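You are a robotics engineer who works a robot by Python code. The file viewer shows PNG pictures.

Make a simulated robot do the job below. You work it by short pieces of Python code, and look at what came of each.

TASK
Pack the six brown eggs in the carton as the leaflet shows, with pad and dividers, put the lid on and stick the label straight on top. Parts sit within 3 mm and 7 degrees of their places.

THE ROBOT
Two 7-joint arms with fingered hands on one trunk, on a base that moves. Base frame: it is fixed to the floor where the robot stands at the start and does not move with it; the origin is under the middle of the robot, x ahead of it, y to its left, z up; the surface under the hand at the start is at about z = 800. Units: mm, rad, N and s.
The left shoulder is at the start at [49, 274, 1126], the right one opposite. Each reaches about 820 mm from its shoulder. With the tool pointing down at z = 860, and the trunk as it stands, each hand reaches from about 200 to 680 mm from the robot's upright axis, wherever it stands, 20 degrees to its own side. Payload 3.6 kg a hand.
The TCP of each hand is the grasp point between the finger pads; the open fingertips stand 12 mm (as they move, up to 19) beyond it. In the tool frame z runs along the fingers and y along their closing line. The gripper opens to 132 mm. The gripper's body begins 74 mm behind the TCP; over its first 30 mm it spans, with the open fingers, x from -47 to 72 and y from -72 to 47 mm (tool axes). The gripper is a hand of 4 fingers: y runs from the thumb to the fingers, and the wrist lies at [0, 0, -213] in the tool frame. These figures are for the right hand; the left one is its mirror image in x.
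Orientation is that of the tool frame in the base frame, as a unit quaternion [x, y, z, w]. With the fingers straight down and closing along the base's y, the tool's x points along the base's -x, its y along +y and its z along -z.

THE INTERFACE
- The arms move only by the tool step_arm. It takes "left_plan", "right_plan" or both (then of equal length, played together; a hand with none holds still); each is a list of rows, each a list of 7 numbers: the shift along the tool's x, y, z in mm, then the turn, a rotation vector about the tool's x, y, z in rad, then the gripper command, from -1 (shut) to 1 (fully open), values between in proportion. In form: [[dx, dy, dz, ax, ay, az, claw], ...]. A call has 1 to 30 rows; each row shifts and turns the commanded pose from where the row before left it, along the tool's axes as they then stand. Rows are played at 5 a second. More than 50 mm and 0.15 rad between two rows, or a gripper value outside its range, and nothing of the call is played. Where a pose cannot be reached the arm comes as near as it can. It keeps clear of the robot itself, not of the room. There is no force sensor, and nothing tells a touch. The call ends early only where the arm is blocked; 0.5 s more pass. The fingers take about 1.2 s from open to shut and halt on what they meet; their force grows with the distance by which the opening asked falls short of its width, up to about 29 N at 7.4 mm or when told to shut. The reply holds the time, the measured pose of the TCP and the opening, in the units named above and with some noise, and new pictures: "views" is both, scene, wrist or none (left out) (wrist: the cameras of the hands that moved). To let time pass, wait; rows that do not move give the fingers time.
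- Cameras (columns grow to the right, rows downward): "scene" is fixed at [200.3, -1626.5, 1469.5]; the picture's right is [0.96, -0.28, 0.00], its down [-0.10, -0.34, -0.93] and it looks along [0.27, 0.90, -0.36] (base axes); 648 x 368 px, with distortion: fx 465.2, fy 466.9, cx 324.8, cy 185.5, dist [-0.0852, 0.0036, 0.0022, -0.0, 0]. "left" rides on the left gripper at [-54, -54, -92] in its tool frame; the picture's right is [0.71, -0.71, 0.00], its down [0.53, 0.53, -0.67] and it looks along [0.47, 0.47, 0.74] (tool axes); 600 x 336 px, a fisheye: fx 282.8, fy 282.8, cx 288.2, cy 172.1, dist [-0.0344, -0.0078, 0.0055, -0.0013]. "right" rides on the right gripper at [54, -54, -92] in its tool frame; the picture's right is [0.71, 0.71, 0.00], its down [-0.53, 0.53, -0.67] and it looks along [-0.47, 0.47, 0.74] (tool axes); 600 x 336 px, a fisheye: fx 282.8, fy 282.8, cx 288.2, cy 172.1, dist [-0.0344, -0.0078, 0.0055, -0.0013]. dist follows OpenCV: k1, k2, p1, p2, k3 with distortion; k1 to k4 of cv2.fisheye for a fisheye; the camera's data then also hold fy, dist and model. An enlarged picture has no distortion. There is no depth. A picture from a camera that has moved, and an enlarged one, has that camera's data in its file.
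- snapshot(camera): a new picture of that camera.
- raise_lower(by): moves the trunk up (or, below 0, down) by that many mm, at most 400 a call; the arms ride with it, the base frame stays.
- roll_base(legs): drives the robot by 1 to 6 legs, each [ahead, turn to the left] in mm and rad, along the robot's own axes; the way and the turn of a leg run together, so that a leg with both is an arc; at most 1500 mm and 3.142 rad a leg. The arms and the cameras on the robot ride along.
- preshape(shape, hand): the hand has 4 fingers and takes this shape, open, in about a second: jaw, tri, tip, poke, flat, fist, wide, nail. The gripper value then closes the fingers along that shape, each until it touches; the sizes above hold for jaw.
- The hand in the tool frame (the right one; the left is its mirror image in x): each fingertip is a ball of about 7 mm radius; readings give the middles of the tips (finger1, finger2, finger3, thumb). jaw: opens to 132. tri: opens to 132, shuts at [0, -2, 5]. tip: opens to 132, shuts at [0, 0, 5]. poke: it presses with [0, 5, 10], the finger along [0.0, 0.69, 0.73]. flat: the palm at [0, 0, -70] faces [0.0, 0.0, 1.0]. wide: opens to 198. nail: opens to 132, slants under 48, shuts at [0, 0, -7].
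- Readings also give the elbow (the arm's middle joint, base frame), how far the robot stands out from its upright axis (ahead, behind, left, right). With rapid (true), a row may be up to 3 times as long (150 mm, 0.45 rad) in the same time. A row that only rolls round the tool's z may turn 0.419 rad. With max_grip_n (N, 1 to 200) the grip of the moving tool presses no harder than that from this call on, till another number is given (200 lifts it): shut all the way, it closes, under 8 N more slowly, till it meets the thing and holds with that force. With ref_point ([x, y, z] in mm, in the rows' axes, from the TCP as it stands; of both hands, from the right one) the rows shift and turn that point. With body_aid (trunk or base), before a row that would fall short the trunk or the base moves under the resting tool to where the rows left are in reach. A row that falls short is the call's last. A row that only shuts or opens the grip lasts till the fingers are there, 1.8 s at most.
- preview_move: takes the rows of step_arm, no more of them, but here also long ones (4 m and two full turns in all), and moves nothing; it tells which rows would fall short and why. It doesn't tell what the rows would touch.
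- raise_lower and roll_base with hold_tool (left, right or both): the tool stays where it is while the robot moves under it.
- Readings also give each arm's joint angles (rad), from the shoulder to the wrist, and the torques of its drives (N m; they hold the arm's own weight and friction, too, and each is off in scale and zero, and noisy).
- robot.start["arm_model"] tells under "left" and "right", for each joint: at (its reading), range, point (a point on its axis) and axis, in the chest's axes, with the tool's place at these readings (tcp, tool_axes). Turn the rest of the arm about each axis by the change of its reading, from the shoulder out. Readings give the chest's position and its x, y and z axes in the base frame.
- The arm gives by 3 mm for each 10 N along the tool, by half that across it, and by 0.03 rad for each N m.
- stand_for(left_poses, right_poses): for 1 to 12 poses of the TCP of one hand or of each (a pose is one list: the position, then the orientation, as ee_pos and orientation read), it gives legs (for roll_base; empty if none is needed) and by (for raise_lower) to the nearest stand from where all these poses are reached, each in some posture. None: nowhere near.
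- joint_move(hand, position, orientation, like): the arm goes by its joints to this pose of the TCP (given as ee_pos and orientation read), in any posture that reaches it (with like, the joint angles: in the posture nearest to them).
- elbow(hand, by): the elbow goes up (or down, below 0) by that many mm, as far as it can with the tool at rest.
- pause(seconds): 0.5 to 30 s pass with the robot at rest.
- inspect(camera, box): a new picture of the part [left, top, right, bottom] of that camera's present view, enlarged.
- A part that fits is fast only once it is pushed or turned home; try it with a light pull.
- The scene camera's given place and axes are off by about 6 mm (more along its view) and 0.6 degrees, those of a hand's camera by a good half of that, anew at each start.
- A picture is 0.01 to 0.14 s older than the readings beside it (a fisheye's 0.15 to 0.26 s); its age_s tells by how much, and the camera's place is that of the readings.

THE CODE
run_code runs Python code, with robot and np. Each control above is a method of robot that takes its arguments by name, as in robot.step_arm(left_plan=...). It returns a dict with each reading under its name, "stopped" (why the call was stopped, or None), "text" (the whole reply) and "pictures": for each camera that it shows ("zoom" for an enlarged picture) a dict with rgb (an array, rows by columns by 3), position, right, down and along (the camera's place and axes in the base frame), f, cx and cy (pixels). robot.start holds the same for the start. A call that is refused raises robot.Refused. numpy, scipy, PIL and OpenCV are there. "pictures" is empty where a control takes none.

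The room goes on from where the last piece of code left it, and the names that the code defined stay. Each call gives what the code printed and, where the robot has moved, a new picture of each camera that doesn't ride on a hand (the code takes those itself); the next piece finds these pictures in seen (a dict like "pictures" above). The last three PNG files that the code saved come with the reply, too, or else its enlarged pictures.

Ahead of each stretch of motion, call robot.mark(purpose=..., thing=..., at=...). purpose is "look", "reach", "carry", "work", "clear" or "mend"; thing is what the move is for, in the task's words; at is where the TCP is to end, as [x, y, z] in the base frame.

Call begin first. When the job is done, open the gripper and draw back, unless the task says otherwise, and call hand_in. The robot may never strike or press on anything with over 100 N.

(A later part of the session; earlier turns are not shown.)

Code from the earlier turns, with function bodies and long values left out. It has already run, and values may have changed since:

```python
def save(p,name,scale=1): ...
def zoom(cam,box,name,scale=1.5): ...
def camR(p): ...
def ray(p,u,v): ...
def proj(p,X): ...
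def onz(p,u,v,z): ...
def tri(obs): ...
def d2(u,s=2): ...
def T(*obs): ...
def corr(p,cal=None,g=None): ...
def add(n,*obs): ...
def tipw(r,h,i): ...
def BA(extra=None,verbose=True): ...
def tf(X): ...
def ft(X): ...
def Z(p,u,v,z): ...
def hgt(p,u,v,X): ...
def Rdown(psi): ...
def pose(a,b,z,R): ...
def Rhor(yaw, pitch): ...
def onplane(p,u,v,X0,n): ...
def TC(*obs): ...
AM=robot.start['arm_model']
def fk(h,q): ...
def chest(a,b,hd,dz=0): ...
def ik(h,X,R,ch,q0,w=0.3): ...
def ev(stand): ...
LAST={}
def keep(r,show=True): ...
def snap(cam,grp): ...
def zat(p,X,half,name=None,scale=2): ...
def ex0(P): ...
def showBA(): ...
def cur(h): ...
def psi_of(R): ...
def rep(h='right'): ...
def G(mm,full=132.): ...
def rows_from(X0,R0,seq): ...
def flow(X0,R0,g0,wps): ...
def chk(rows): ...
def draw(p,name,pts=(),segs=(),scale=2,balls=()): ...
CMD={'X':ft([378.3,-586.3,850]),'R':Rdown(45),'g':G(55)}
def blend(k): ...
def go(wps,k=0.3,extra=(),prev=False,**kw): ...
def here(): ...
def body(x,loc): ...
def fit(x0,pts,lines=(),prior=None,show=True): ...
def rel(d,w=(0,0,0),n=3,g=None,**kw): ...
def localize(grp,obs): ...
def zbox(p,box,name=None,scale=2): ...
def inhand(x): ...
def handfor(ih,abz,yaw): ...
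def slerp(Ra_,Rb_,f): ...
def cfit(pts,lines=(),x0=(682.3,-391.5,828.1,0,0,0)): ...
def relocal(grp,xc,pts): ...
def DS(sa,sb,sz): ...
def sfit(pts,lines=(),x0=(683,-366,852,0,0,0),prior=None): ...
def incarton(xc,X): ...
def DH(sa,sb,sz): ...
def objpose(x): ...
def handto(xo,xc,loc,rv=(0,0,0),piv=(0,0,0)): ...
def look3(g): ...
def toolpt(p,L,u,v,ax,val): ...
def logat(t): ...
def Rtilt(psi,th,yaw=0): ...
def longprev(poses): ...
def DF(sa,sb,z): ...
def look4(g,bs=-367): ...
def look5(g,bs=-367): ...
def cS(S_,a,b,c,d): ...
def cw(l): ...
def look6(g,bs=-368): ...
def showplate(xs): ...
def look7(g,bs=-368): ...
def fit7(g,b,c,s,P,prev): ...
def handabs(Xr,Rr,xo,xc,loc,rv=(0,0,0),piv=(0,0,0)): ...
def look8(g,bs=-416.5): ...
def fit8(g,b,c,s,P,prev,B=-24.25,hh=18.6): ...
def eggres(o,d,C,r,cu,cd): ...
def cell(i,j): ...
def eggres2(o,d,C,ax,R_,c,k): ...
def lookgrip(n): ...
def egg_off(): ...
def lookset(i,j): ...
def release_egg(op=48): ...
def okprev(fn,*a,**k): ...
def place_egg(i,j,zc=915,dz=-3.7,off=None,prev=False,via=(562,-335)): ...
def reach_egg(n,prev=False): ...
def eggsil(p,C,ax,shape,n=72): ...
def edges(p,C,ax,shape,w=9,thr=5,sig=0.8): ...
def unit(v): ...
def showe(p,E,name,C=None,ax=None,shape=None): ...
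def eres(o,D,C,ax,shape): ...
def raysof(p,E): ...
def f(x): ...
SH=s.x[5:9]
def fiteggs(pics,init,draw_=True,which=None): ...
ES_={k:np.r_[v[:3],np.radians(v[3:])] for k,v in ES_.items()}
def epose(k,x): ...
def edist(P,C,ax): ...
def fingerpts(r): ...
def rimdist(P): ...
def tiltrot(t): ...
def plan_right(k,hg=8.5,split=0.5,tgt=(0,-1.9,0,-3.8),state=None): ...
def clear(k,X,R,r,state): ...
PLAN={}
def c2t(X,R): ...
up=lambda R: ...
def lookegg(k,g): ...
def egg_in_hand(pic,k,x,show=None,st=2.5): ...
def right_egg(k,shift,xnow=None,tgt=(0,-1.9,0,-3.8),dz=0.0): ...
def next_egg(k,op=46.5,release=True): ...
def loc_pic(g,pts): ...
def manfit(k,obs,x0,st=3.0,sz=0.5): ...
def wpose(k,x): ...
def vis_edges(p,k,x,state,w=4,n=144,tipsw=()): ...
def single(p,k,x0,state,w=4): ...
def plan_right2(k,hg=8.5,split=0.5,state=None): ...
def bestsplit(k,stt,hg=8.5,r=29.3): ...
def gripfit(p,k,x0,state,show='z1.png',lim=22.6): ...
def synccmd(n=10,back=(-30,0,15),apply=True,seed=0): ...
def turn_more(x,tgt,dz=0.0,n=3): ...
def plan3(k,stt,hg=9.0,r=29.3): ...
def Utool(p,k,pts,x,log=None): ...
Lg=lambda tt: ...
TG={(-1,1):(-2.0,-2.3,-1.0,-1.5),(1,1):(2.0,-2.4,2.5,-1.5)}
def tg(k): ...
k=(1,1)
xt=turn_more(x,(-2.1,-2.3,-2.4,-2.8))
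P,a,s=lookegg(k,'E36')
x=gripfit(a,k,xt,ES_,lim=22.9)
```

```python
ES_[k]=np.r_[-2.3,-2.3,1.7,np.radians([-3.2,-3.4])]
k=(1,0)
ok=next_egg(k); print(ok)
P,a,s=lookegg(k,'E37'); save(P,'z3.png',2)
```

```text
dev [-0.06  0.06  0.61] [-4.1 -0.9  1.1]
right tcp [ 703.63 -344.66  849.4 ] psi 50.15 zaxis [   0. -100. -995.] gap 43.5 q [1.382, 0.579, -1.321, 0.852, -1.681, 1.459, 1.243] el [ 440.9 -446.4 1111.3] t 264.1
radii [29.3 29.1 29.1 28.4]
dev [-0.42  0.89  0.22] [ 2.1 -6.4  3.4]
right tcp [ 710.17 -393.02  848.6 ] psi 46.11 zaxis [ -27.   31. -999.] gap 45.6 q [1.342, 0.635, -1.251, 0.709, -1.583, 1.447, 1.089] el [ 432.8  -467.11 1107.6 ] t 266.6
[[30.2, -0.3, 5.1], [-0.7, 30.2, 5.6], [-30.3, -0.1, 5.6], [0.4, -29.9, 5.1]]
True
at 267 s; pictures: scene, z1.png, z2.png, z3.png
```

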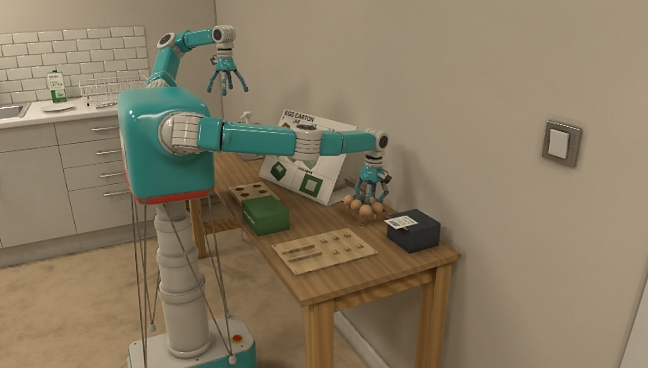

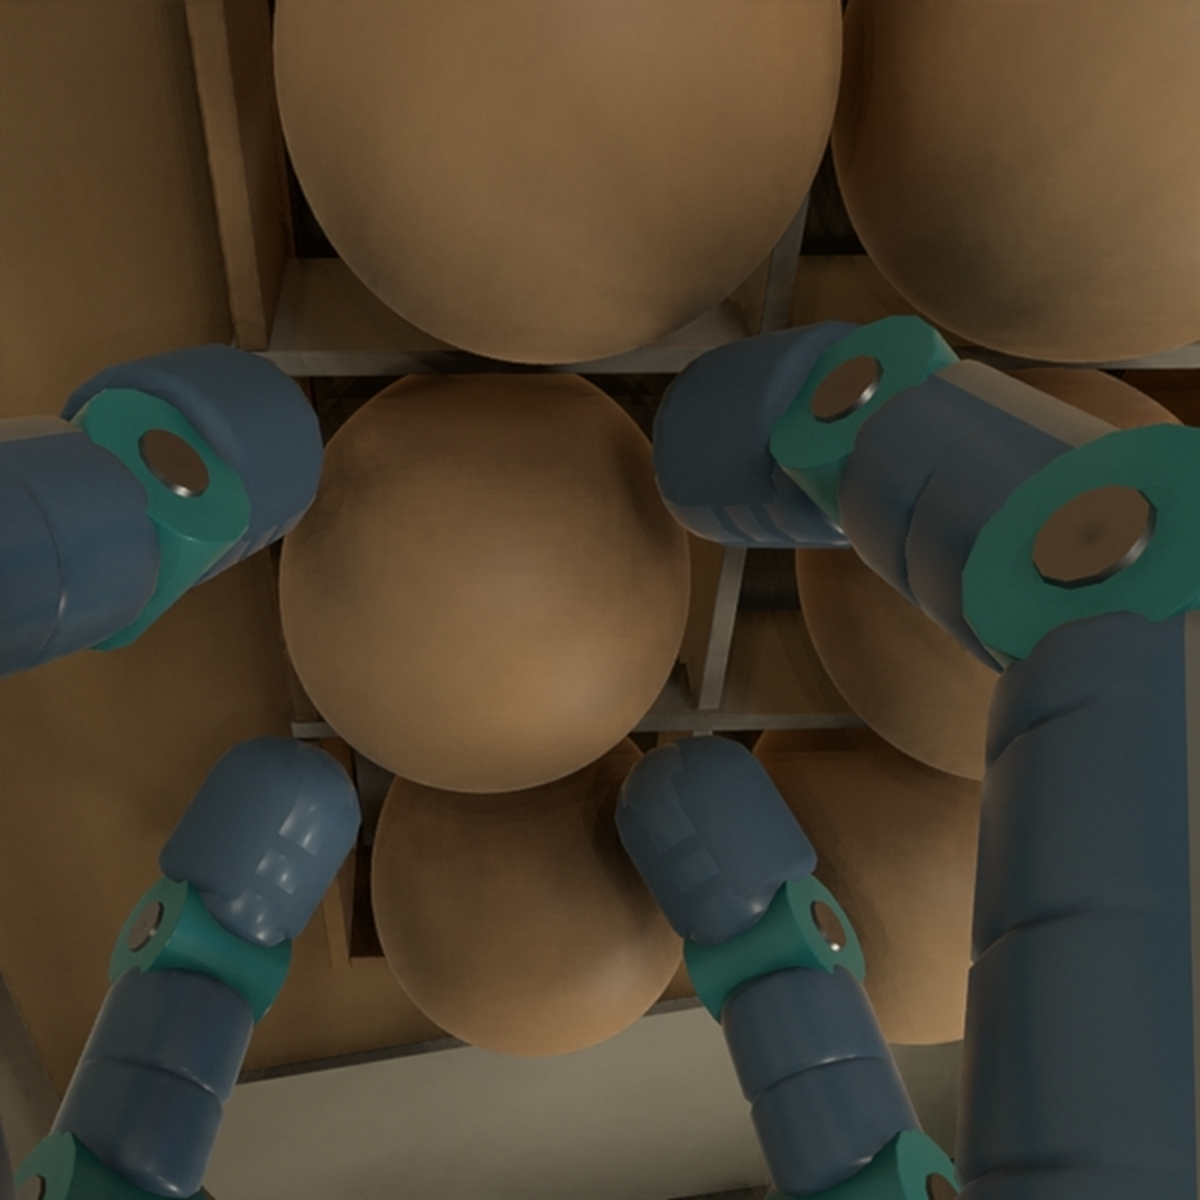

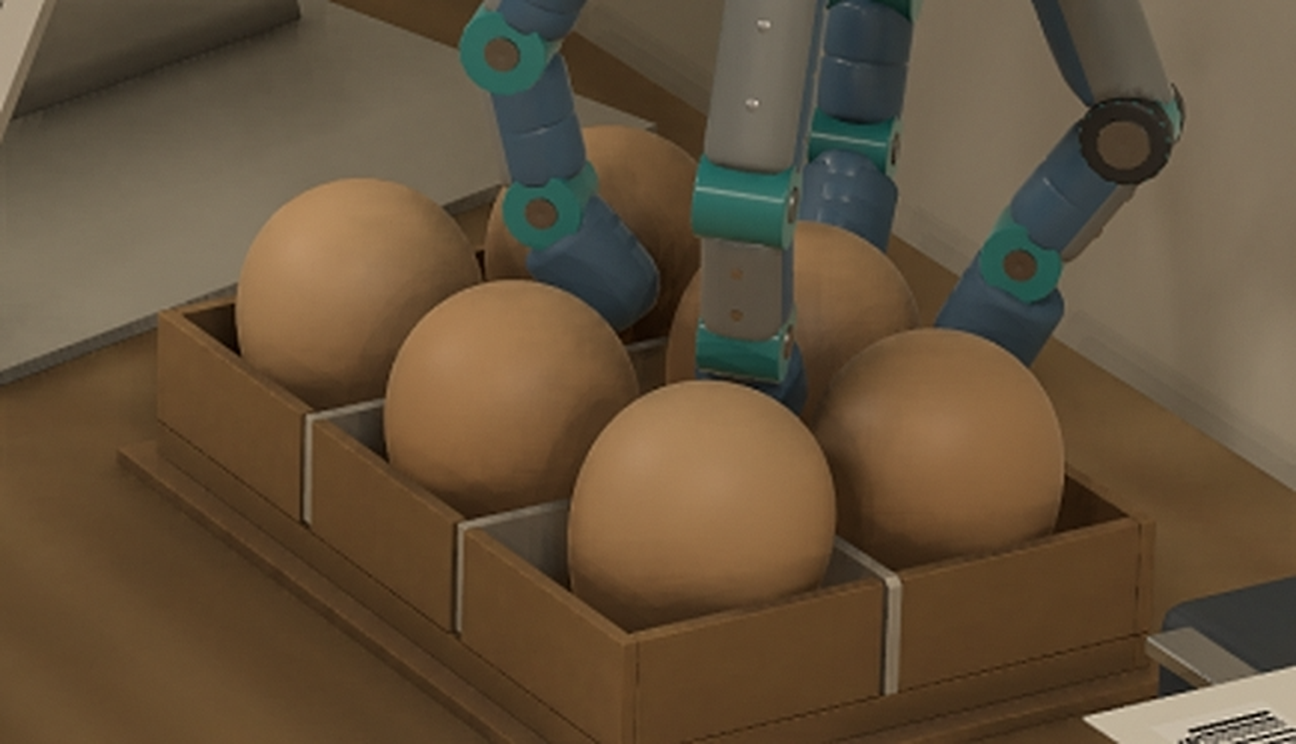

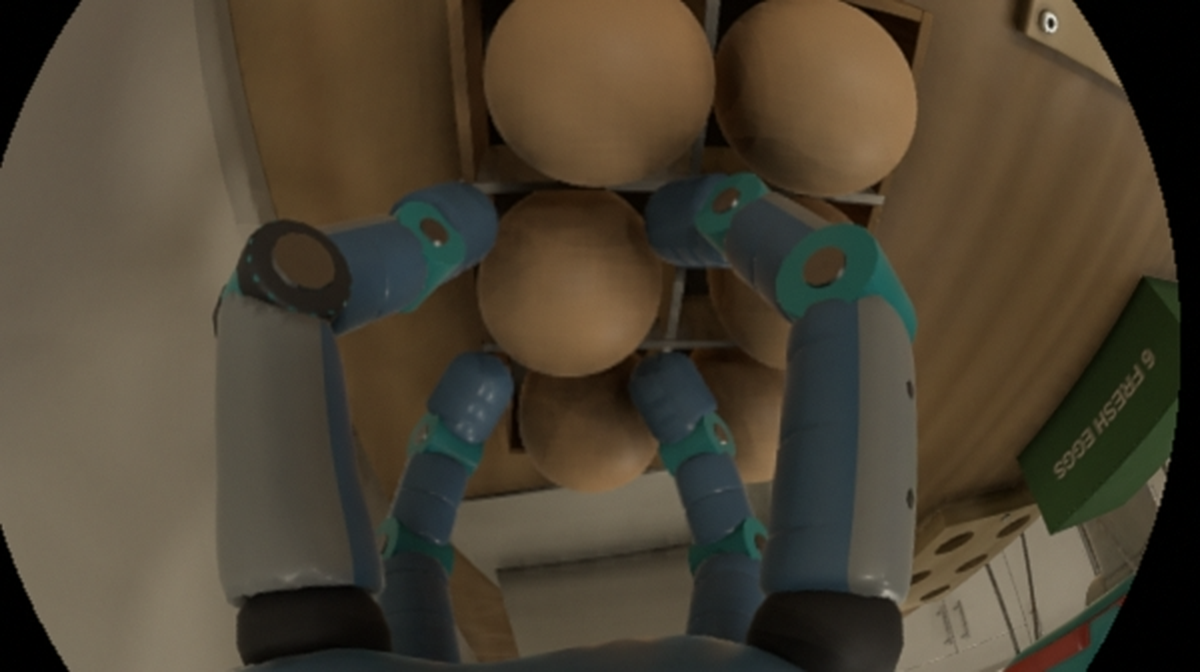

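```python
loc_pic('E37',[(a,292,730,(50.15,24.25,0)),(a,707,721,(0,24.25,0)),(P,884,200,(-50.15,-24.25,0)),(P,932,14,(-50.15,-74.35,0))])
b2=zat(P,ft(np.r_[cell(-1,-1)[:2],832]),75,None)
r_=single(b2,(-1,-1),ES_[(-1,-1)],ES_); print(r_[0][:3],np.degrees(r_[0][3:5]),r_[0][5],r_[1:])
st=fiteggs([b2],ES_,which=[(-1,-1)],draw_=False)
xt=right_egg(k,(0.9,0.0,0),tgt=(2.1,-2.4,1.5,-1.3))
P,a,s=lookegg(k,'E38'); save(P,'z3.png',2)
```

```text
loc [ 0.23 -0.13  3.1   0.14  0.13 -0.18] [ 0.  -0.1 -0.8  0.6  0.9  0.1  1.  -2.1]
[ 2.72 -1.34  1.99] [  5.61 -10.06] -0.045038088978931655 (array([0.57, 0.82]), array([-0.82,  0.57]), np.float64(-5.0233816691546656), np.float64(0.9187587410049937), np.float64(-10.36785014242436), np.float64(0.8039423560403088), 71)
(-1, -1) off [ 2.27 -0.2   1.93] |2.3| tilt deg [ 10.7 -25.5] |27.6| sd [2.8 3. ] at hole [-1.9  9.6] [39] res 0.06
dev [-1.2   0.62 -0.55] [ 1.5 -4.5  2.4]
right tcp [ 710.17 -393.02  847.9 ] psi 46.11 zaxis [ -27.   31. -999.] gap 35.0 q [1.344, 0.63, -1.251, 0.698, -1.583, 1.447, 1.08] el [ 435.77 -462.35 1107.  ] t 268.0
[[24.0, -0.3, 5.0], [-0.7, 24.3, 5.2], [-22.8, 0.1, 5.6], [-0.3, -23.7, 5.2]]
dev [ 0.26 -0.32  0.14] [-2.6  1.7  3. ]
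right tcp [ 710.13 -392.71  848.8 ] psi 46.13 zaxis [  62.  -43. -997.] gap 35.0 q [1.332, 0.712, -1.29, 0.927, -1.67, 1.379, 1.246] el [ 430.48 -486.7  1108.7 ] t 269.6
[[24.0, -0.3, 5.0], [-0.7, 24.3, 5.2], [-23.6, -0.4, 4.9], [-0.3, -23.7, 5.2]]
at 270 s; pictures: scene, z1.png, z2.png, z3.png
```

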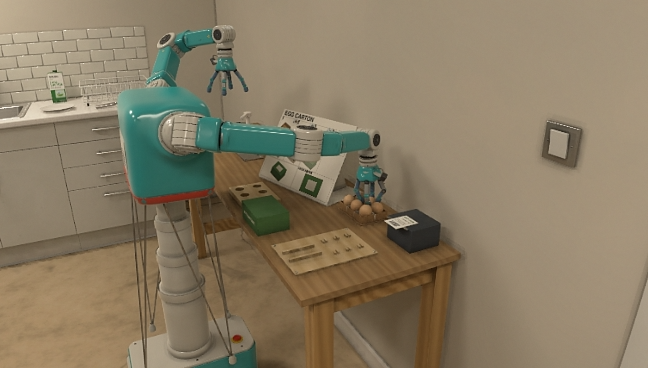

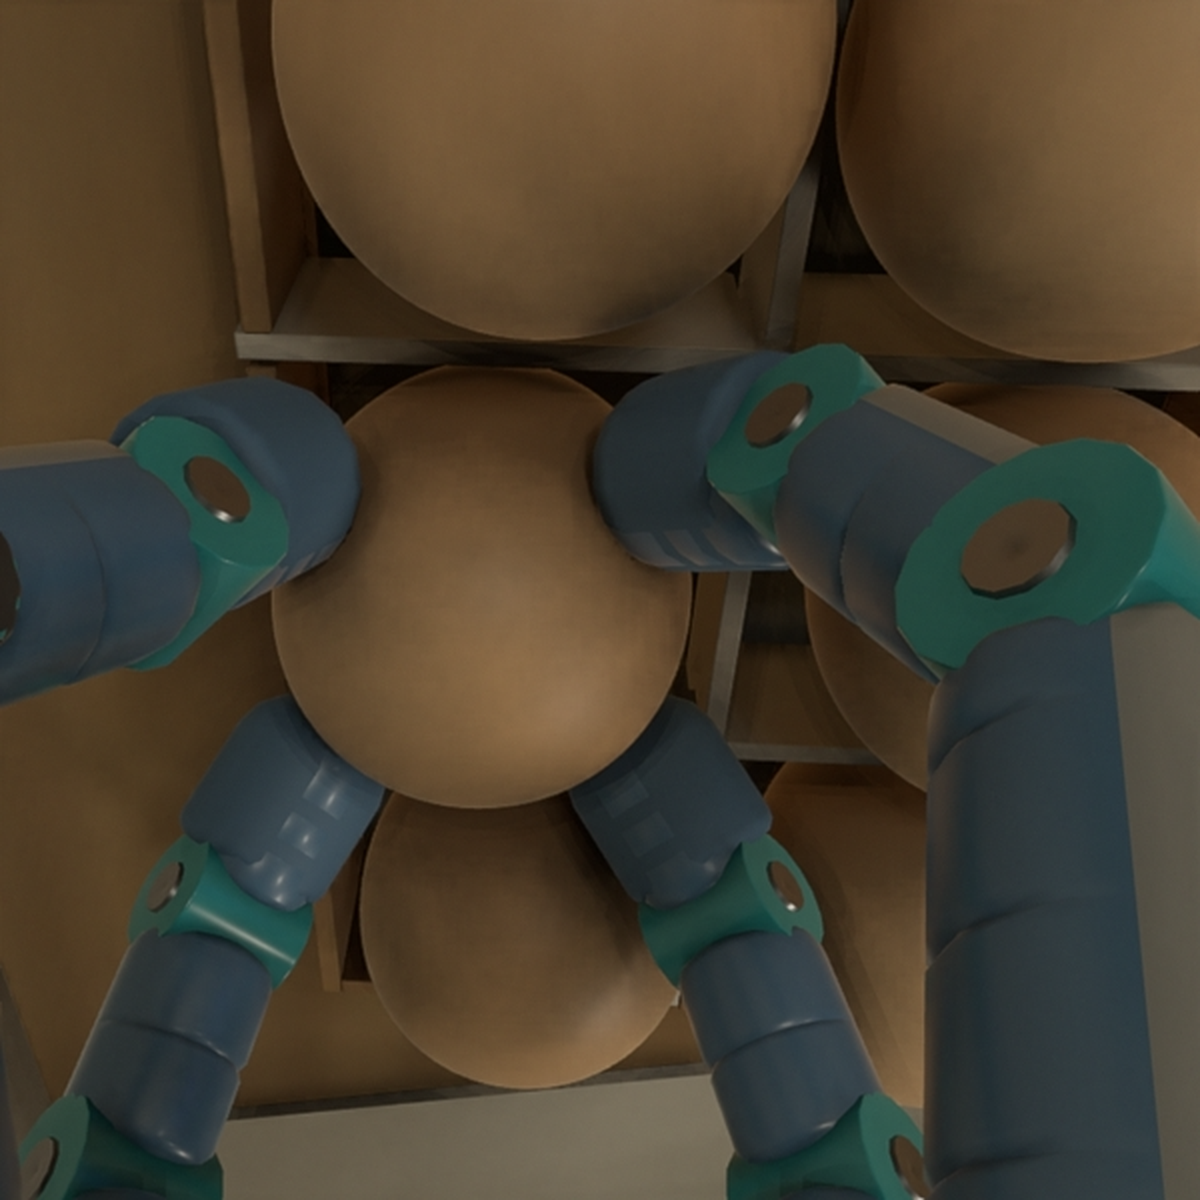

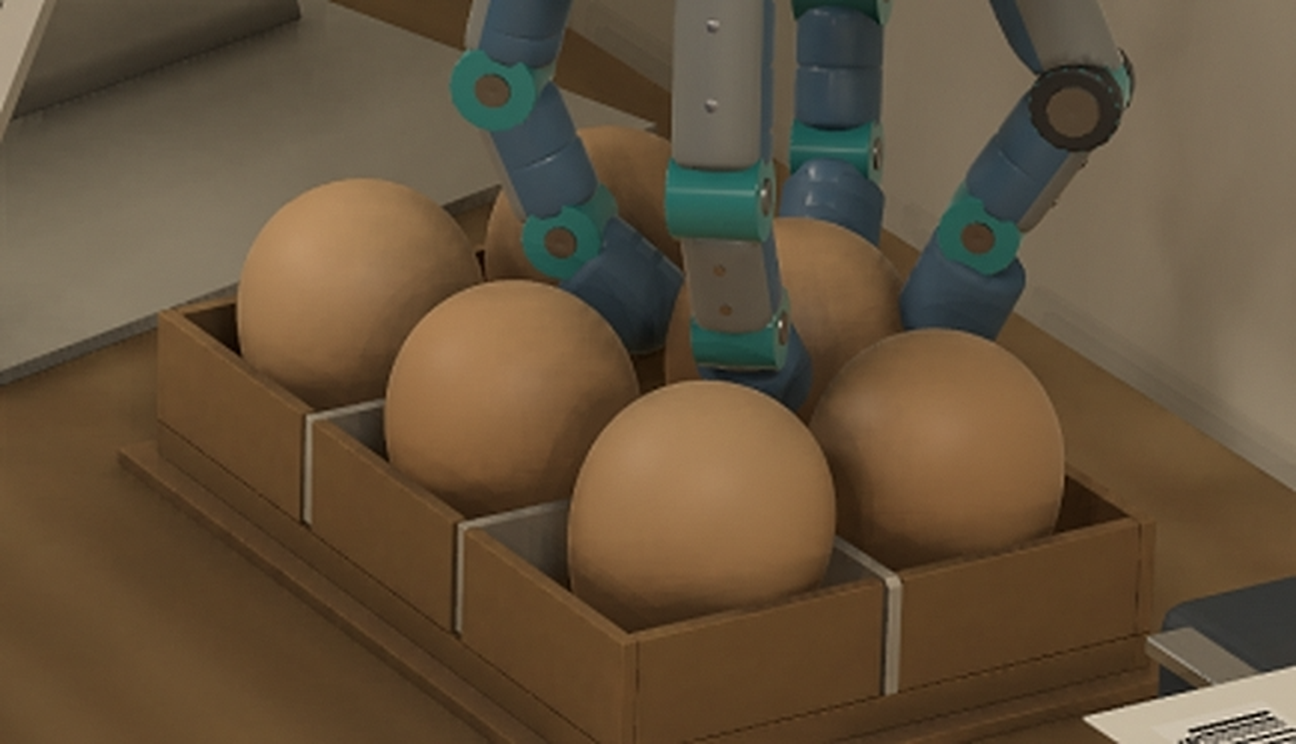

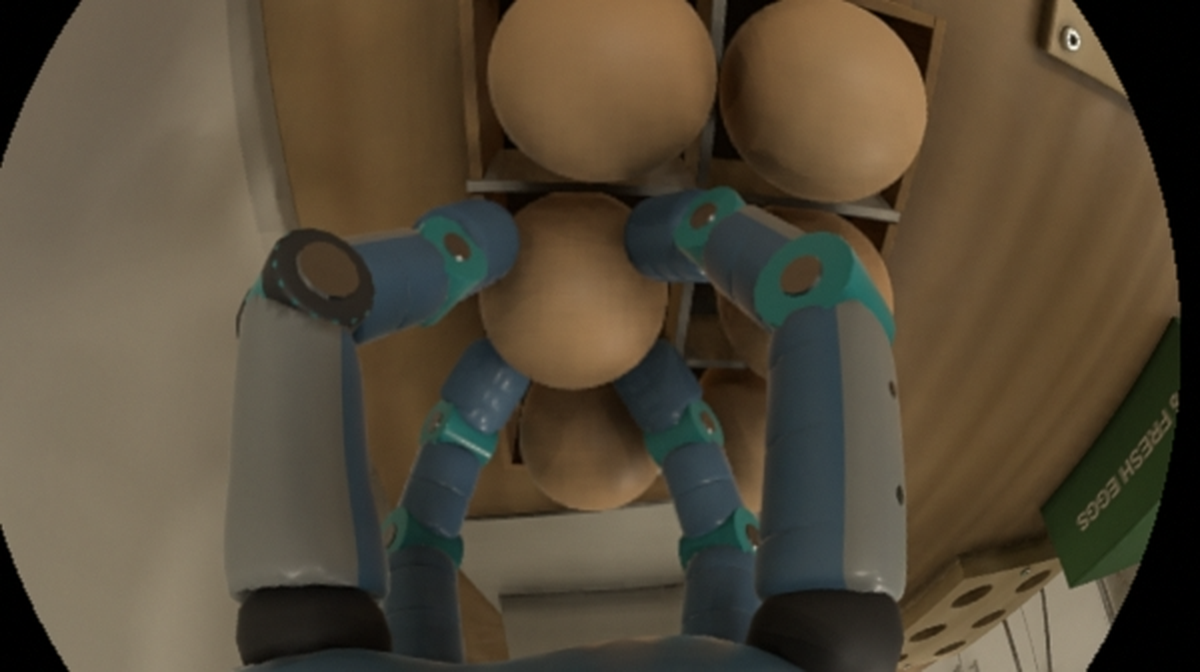

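```python
loc_pic('E38',[(a,236,345,(50.15,-24.25,0)),(a,326,989,(50.15,74.35,0)),(P,899,216,(-50.15,-24.25,0)),(P,944,19,(-50.15,-74.35,0))])
x=gripfit(a,k,xt,ES_,lim=22.2)
x2=gripfit(a,k,np.r_[xt[:3],np.radians([4,-5])],ES_,lim=22.2,show=None)
b2=zat(P,ft(np.r_[cell(-1,-1)[:2],832]),75,None)
r_=single(b2,(-1,-1),ES_[(-1,-1)],ES_); print(r_[0][:3],np.degrees(r_[0][3:5]),r_[0][5],r_[1:])
e,o,D=vis_edges(b2,(-1,-1),r_[0][:5],ES_,w=3); showe(b2,e,'z2.png',*wpose((-1,-1),r_[0][:5]),SH[:3])
```

```text
loc [-0.23  0.44  0.47  0.3   0.37 -0.41] [ 0.5  0.8 -2.9 -0.5  0.6  0.6  0.5 -0.9]
(1, 0) off [ 1.81 -2.31  2.35] tilt [ 3.2 -3.2] sd [0.6 0.9] n 38
(1, 0) off [ 1.8  -2.33  2.4 ] tilt [ 3.3 -3.4] sd [0.6 0.8] n 39
[ 2.19 -1.53  1.13] [ 7.79 -9.32] -0.14250863179991669 (array([0.47, 0.88]), array([-0.88,  0.47]), np.float64(-4.544408646940459), np.float64(0.9543883958541465), np.float64(-11.266451225667383), np.float64(0.9197475492756939), 123)
at 270 s; pictures: z1.png, z2.png
```

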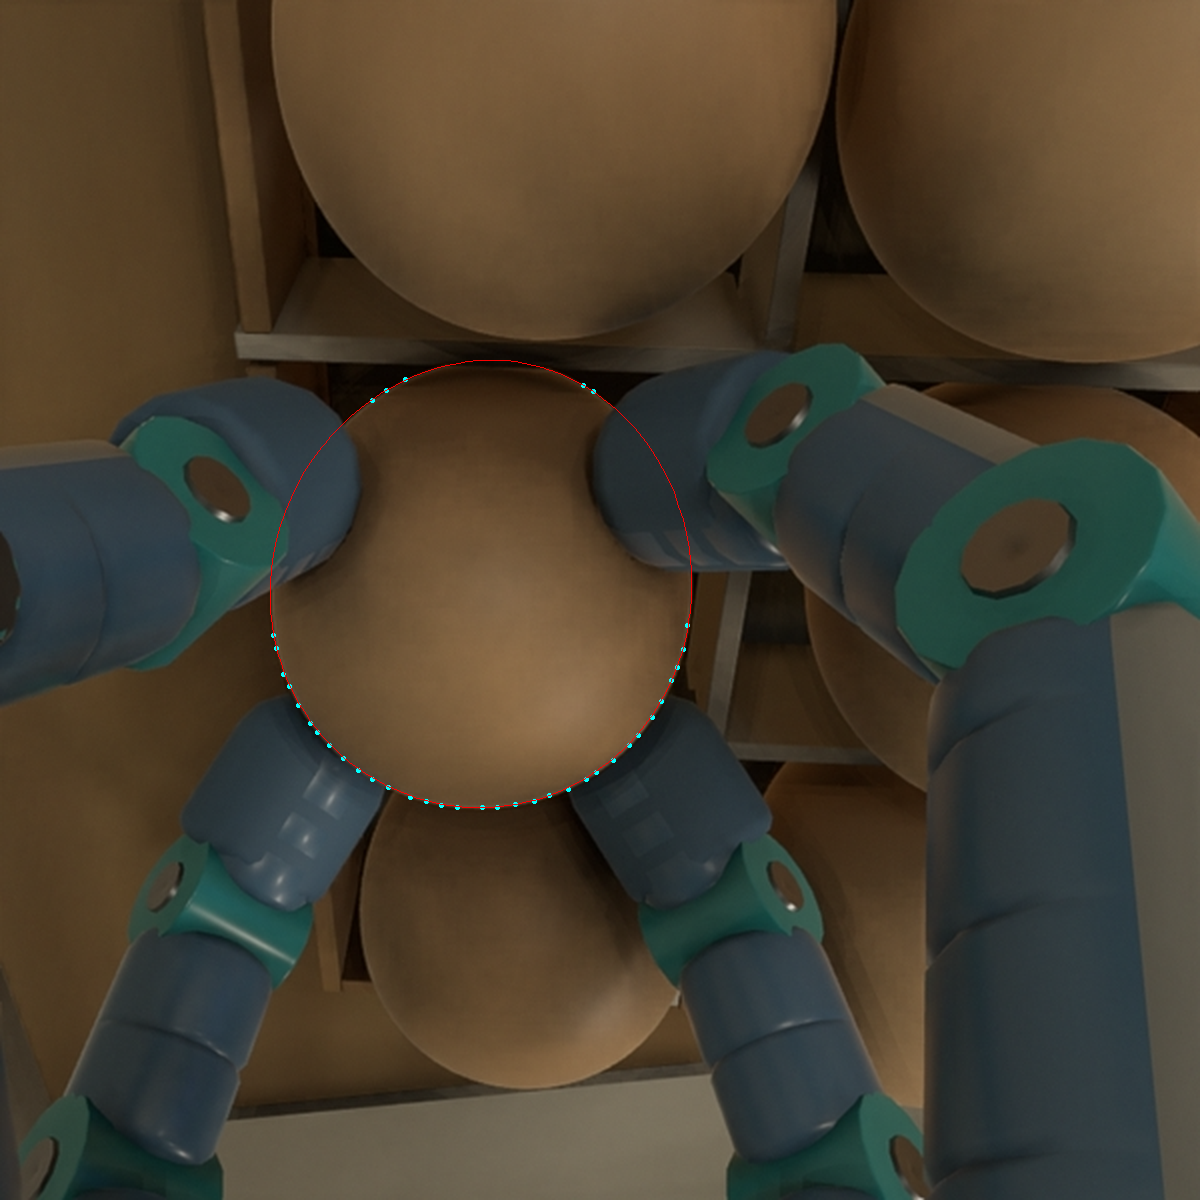

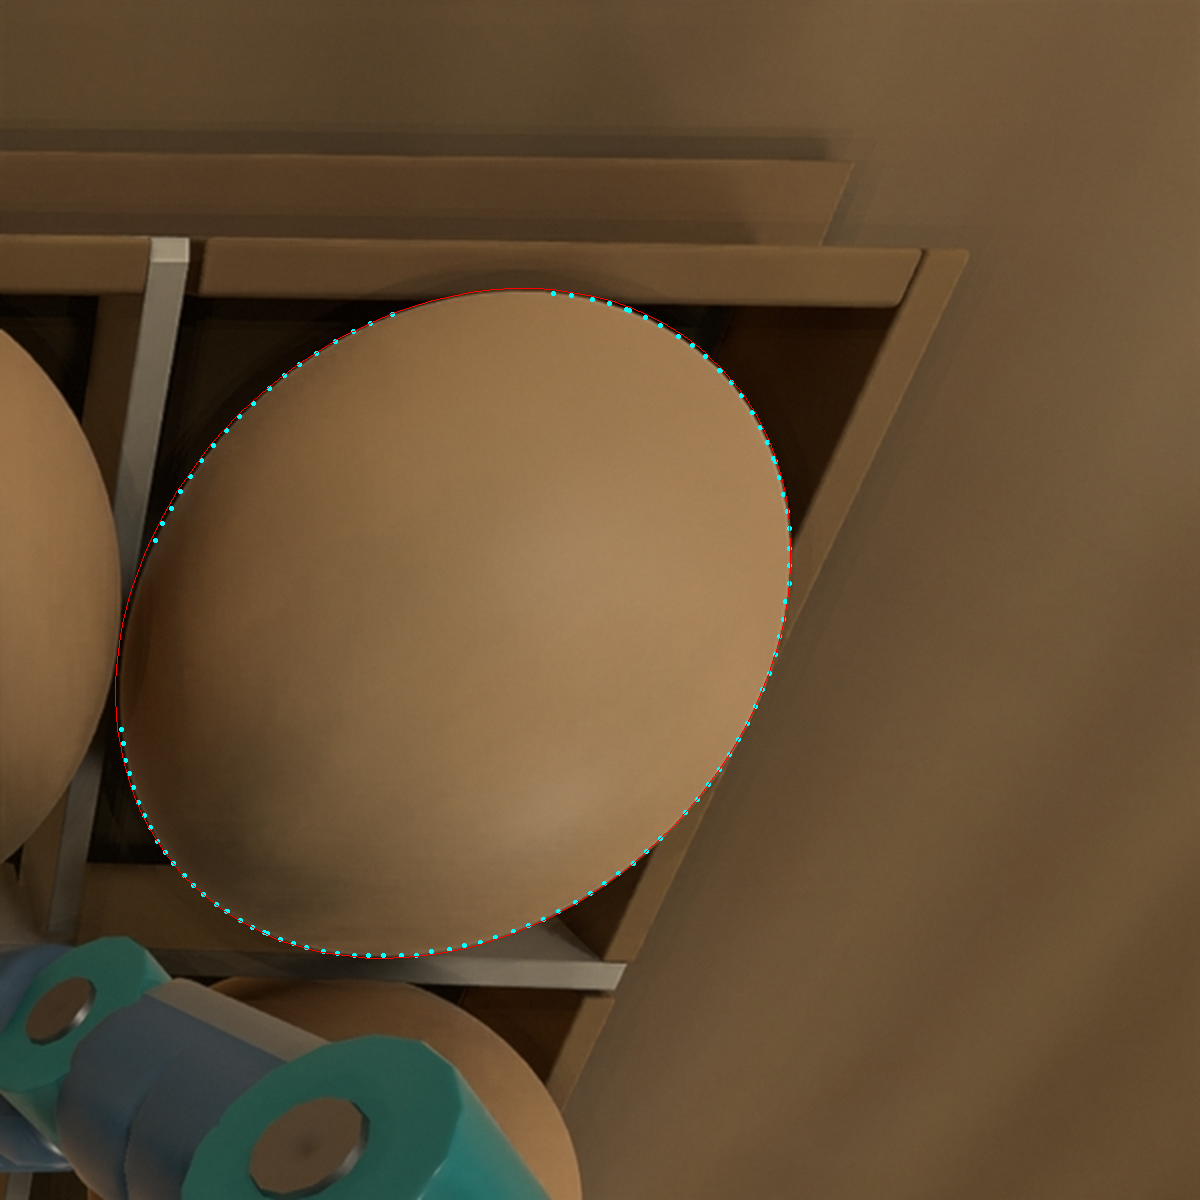

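```python
ES_[k]=np.r_[2.0,-2.3,1.7,np.radians([3.4,-3.4])]
H=here(); R_=CMD['R']
longprev([(H+24*up(R_),R_),((610,-420,925),Rdown(15)),((480,-370,925),Rdown(0)),((359.7,-310,900),Rdown(0)),((359.7,-310,845),Rdown(0)),((359.7,-310,925),Rdown(0))])
```

```text
right hand would fall short: row 4, 5, 6 (row 4: joint 6, 7 at its end (1 is at the shoulder); short by 30.0 mm and 0.0 rad; the last pose is in reach with the trunk moved by -50.0 mm; with body_aid the robot looks for a place from which the rows are in reach)
right fingertips at the last pose, as now bent (base frame): [[384.0, -247.0, 919.0], [404.0, -220.0, 920.0], [431.0, -239.0, 920.0], [412.0, -267.0, 920.0]]
at 270 s; pictures: scene
```

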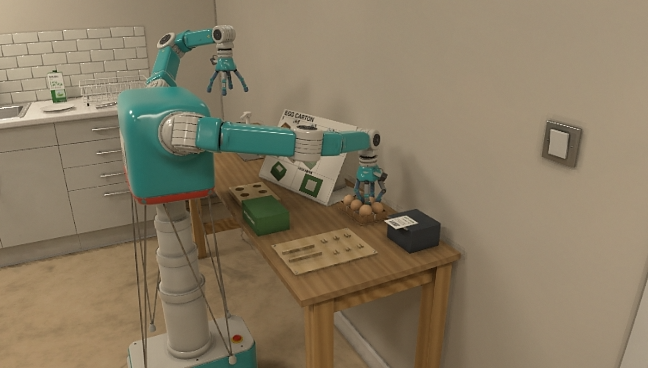

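```python
st=robot.start
print([k_ for k_ in LAST.keys() if 'chest' in k_], LAST['chest'] if 'chest' in LAST else None)
print(AM['right']['range'])
q0=np.array(LAST['right_joint angles'])
c0=chest(96,-94,0,40); print(tf(c0[0]))
for dz in (-40,0,40,80,120,160):
  for psi in (0,90):
    out=[]
    q=q0.copy()
    for X in ((683,-392,925),(683,-392,845),(520,-350,925),(360,-310,925),(360,-310,845)):
        q,err,el=ik('right',ft(X),Rdown(psi),chest(96,-94,0,dz),q); out.append((round(float(err),1),q.round(2)[[3,5,6]].tolist()))
    print(dz,psi,out)
```

```text
['chest position', 'chest axes'] None
[[-1.15192, 2.96706], [-0.40143, 2.56563], [-2.56563, 2.56563], [0.03491, 2.51327], [-2.86234, 2.86234], [-2.00713, 2.00713], [-3.00197, 3.00197]]
[ 108.  -94. 1138.]
-40 0 [(0.0, [1.13, 1.46, 2.07]), (0.0, [1.15, 1.35, 2.11]), (0.0, [1.99, 1.32, 2.6]), (33.1, [2.5, 1.03, 2.99]), (80.0, [2.5, 1.45, 2.99])]
-40 90 [(0.0, [1.13, 1.48, 0.51]), (0.0, [1.15, 1.37, 0.54]), (0.0, [1.99, 1.4, 1.05]), (39.7, [2.5, 1.35, 1.58]), (55.5, [2.5, 1.32, 1.69])]
0 0 [(0.0, [1.15, 1.4, 2.09]), (0.0, [1.13, 1.31, 2.11]), (0.0, [2.0, 1.28, 2.64]), (64.7, [2.5, 0.99, 2.99]), (32.7, [2.5, 2.0, 2.99])]
0 90 [(0.0, [1.15, 1.43, 0.53]), (0.0, [1.13, 1.33, 0.54]), (0.0, [2.0, 1.35, 1.08]), (55.3, [2.5, 1.32, 1.64]), (39.8, [2.5, 1.33, 1.71])]
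40 0 [(0.0, [1.15, 1.35, 2.11]), (0.0, [1.08, 1.27, 2.1]), (0.0, [2.0, 1.26, 2.67]), (79.8, [2.5, 1.46, 2.99]), (5.0, [2.5, 1.96, 2.99])]
40 90 [(0.0, [1.15, 1.37, 0.54]), (0.0, [1.08, 1.28, 0.53]), (0.0, [2.0, 1.31, 1.11]), (55.5, [2.5, 1.32, 1.69]), (9.3, [2.5, 1.35, 1.71])]
80 0 [(0.0, [1.13, 1.31, 2.11]), (0.0, [1.02, 1.23, 2.08]), (0.0, [1.99, 1.27, 2.69]), (32.7, [2.5, 2.0, 2.99]), (0.0, [2.44, 1.82, 2.97])]
80 90 [(0.0, [1.13, 1.33, 0.54]), (0.0, [1.02, 1.23, 0.51]), (0.0, [1.99, 1.27, 1.12]), (39.8, [2.5, 1.33, 1.71]), (0.0, [2.45, 1.35, 1.69])]
120 0 [(0.0, [1.08, 1.27, 2.1]), (0.0, [0.92, 1.18, 2.04]), (0.0, [1.95, 1.31, 2.69]), (5.0, [2.5, 1.96, 2.99]), (0.0, [2.36, 1.79, 2.85])]
120 90 [(0.0, [1.08, 1.28, 0.53]), (0.0, [0.92, 1.19, 0.47]), (0.0, [1.95, 1.24, 1.13]), (9.3, [2.5, 1.35, 1.71]), (0.0, [2.37, 1.34, 1.65])]
160 0 [(0.0, [1.02, 1.23, 2.08]), (0.0, [0.78, 1.14, 1.97]), (0.0, [1.9, 1.35, 2.67]), (0.0, [2.44, 1.82, 2.97]), (0.0, [2.26, 1.73, 2.75])]
160 90 [(0.0, [1.02, 1.24, 0.51]), (0.0, [0.78, 1.15, 0.4]), (0.0, [1.9, 1.2, 1.13]), (0.0, [2.45, 1.35, 1.69]), (0.0, [2.27, 1.31, 1.6])]
at 270 s; pictures: none, as the robot has not moved
```

```python
ok=release_egg(45)
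t=np.array(LAST['right_fingertips']); rad=np.hypot(t[:,0],t[:,1])
if rad.min()>27:
    H=here(); R_=CMD['R']
    robot.mark(purpose='clear',thing='egg',at=list(map(float,ft((615,-420,900)))))
    go([(H+26*up(R_),R_,G(46.5),3),((680,-400,895),Rdown(33),G(60),3),((615,-420,900),Rdown(5),G(110),5)],k=0.3,extra=[G(110)]*2)
    P=snap('right','E40'); a=zat(P,ft([683,-392,830]),100,'z1.png'); S_=snap('scene','s'); s=zat(S_,ft([683,-392,835]),18,'z2.png'); save(P,'z3.png',2)
```

```text
dev [ 0.16 -0.3  -0.06] [-1.9  6.1  1.1]
right tcp [ 710.03 -392.69  848.6 ] psi 46.03 zaxis [  58.  -42. -997.] gap 44.5 q [1.332, 0.712, -1.29, 0.925, -1.669, 1.381, 1.246] el [ 430.48 -486.7  1108.7 ] t 270.7
radii [28.61 29.   28.6  28.7 ]
dev [-0.14 -1.28 -0.3 ] [2.1 1.9 1.9]
right tcp [ 614.86 -421.28  899.7 ] psi 5.11 zaxis [   -2.     2. -1000.] gap 108.1 q [1.278, 1.073, -1.22, 1.504, -1.578, 1.48, 2.171] el [ 373.78 -578.99 1143.7 ] t 273.6
at 274 s; pictures: scene, z1.png, z2.png, z3.png
```

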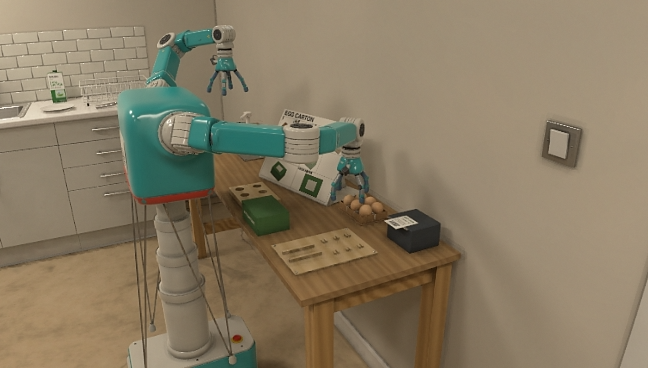

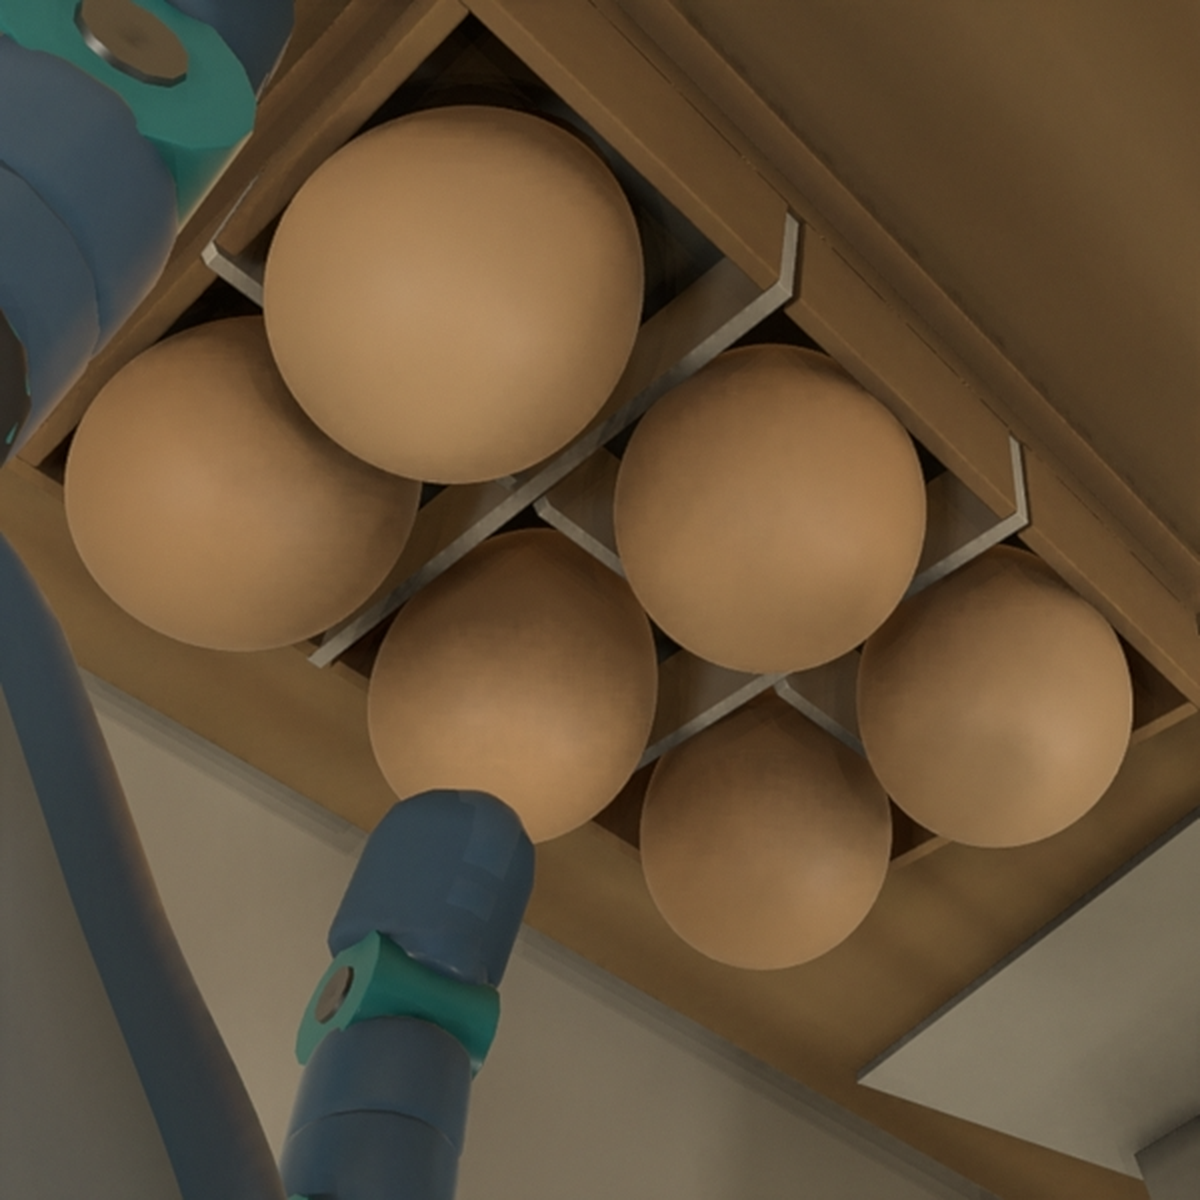

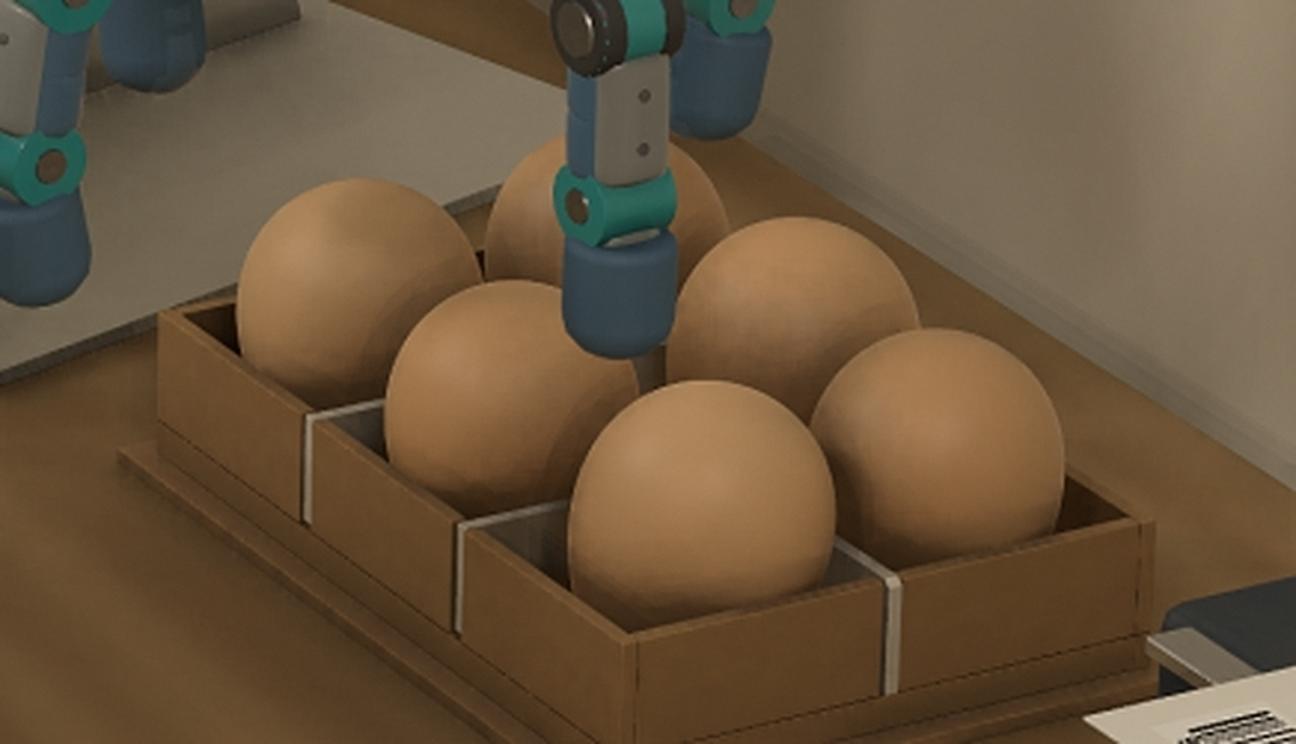

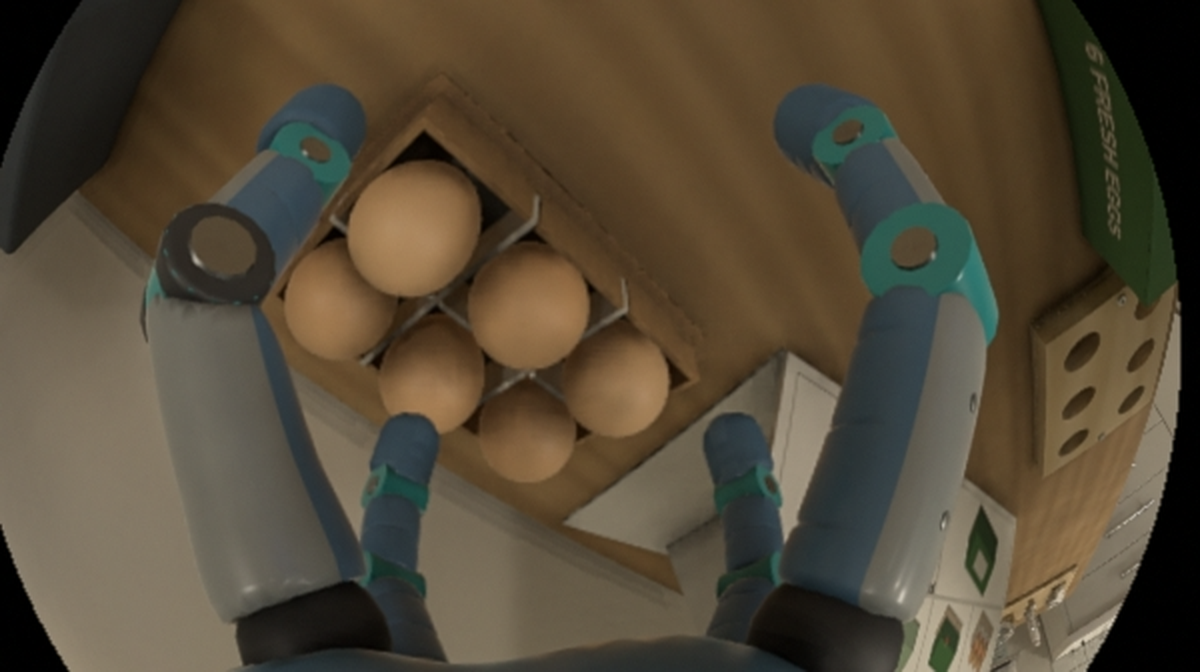

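```python
loc_pic('E40',[(a,785,287,(-50.15,-24.25,0)),(a,1021,518,(-50.15,24.25,0)),(a,314,661,(50.15,-24.25,0)),(a,208,253,(0,-74.35,0)),(a,1197,708,(-50.15,74.35,0))])
a2=zat(P,ft([683,-392,830]),112,None)
stA=fiteggs([a],ES_)
print()
for kk in ES_:
    r_=single(a,kk,stA[kk],stA); print(kk,r_[0][:3].round(2),np.degrees(r_[0][3:5]).round(1),round(r_[0][5],2),r_[1].round(2),np.round(r_[3:7],1))
print()
for kk in [(-1,-1),(1,-1),(-1,1),(-1,0)]:
    r_=single(s,kk,stA[kk],stA); print(kk,r_[0][:3].round(2),np.degrees(r_[0][3:5]).round(1),round(r_[0][5],2),r_[1].round(2),np.round(r_[3:7],1))
```

```text
loc [-0.02  0.13  0.41 -0.02 -0.39  1.69] [ 0.1  1.7 -0.6  0.1  1.   0.5 -2.1 -0.3  5.7 -3.4]
(1, 1) off [-4.81 -3.42  2.53] |5.9| tilt deg [-0.2  0.1] |0.3| sd [7.2 5.3] at hole [-4.7 -3.5] [41] res 0.04
(-1, 1) off [-4.15 -3.52  2.31] |5.4| tilt deg [-3.4 -1.9] |3.9| sd [4.  5.8] at hole [-2.8 -2.8] [43] res 0.04
(1, 0) off [ 0.92 -2.96  2.57] |3.1| tilt deg [ 2.6 -3.4] |4.2| sd [1.  0.5] at hole [-0.1 -1.6] [38] res 0.03
(-1, 0) off [-3.83 -3.09  2.34] |4.9| tilt deg [-6.8 -8.7] |11.0| sd [1.1 0.9] at hole [-1.2  0.3] [49] res 0.04
(1, -1) off [-2.5  -2.67  1.55] |3.7| tilt deg [-3.8 -8.3] |9.1| sd [1.9 0.8] at hole [-1.1  0.5] [48] res 0.03
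(-1, -1) off [ 1.47 -2.06  1.32] |2.5| tilt deg [ 7.8 -9.3] |12.2| sd [0.4 0.4] at hole [-1.5  1.4] [69] res 0.04

(1, 1) [-4.82 -3.46  2.55] [-0.7  0.1] 0.0 [ 0.68 -0.73] [-0.5  0.8 -0.4  3.3]
(-1, 1) [-4.21 -3.51  2.45] [-3.8 -3. ] 0.0 [ 0.82 -0.57] [-1.4  0.6 -4.6  2.7]
(1, 0) [ 0.83 -3.04  2.64] [ 2.6 -3.1] -0.01 [ 0.5  -0.87] [3.9 0.3 0.7 0.4]
(-1, 0) [-3.77 -3.13  2.32] [-7.  -7.9] -0.01 [ 0.67 -0.74] [  1.2   0.6 -10.5   0.3]
(1, -1) [-2.6  -2.64  1.51] [-2.4 -8.2] -0.01 [ 0.23 -0.97] [ 7.5  0.4 -4.2  0.8]
(-1, -1) [ 1.55 -2.04  1.19] [ 7.8 -9.2] 0.01 [ 0.35 -0.94] [11.4  0.2  4.1  0.2]

(-1, -1) [ 2.   -2.39  1.41] [  5.2 -15.9] 0.06 [ 0.84 -0.55] [ 13.1   0.5 -10.5   2.9]
(1, -1) [-2.16 -3.07  1.45] [ -2.6 -11.6] 0.12 [ 0.82 -0.57] [  4.5   1.  -11.    4.8]
(-1, 1) [-3.45 -4.21  2.03] [-5.2 -3.3] 0.07 [ 0.86 -0.51] [-2.8  1.1 -5.5  4.7]
(-1, 0) [-3.32 -3.22  2.78] [-11.  -21.3] 0.01 [ 0.85 -0.52] [  1.7   1.4 -23.9   5.6]
at 274 s; pictures: z1.png
```

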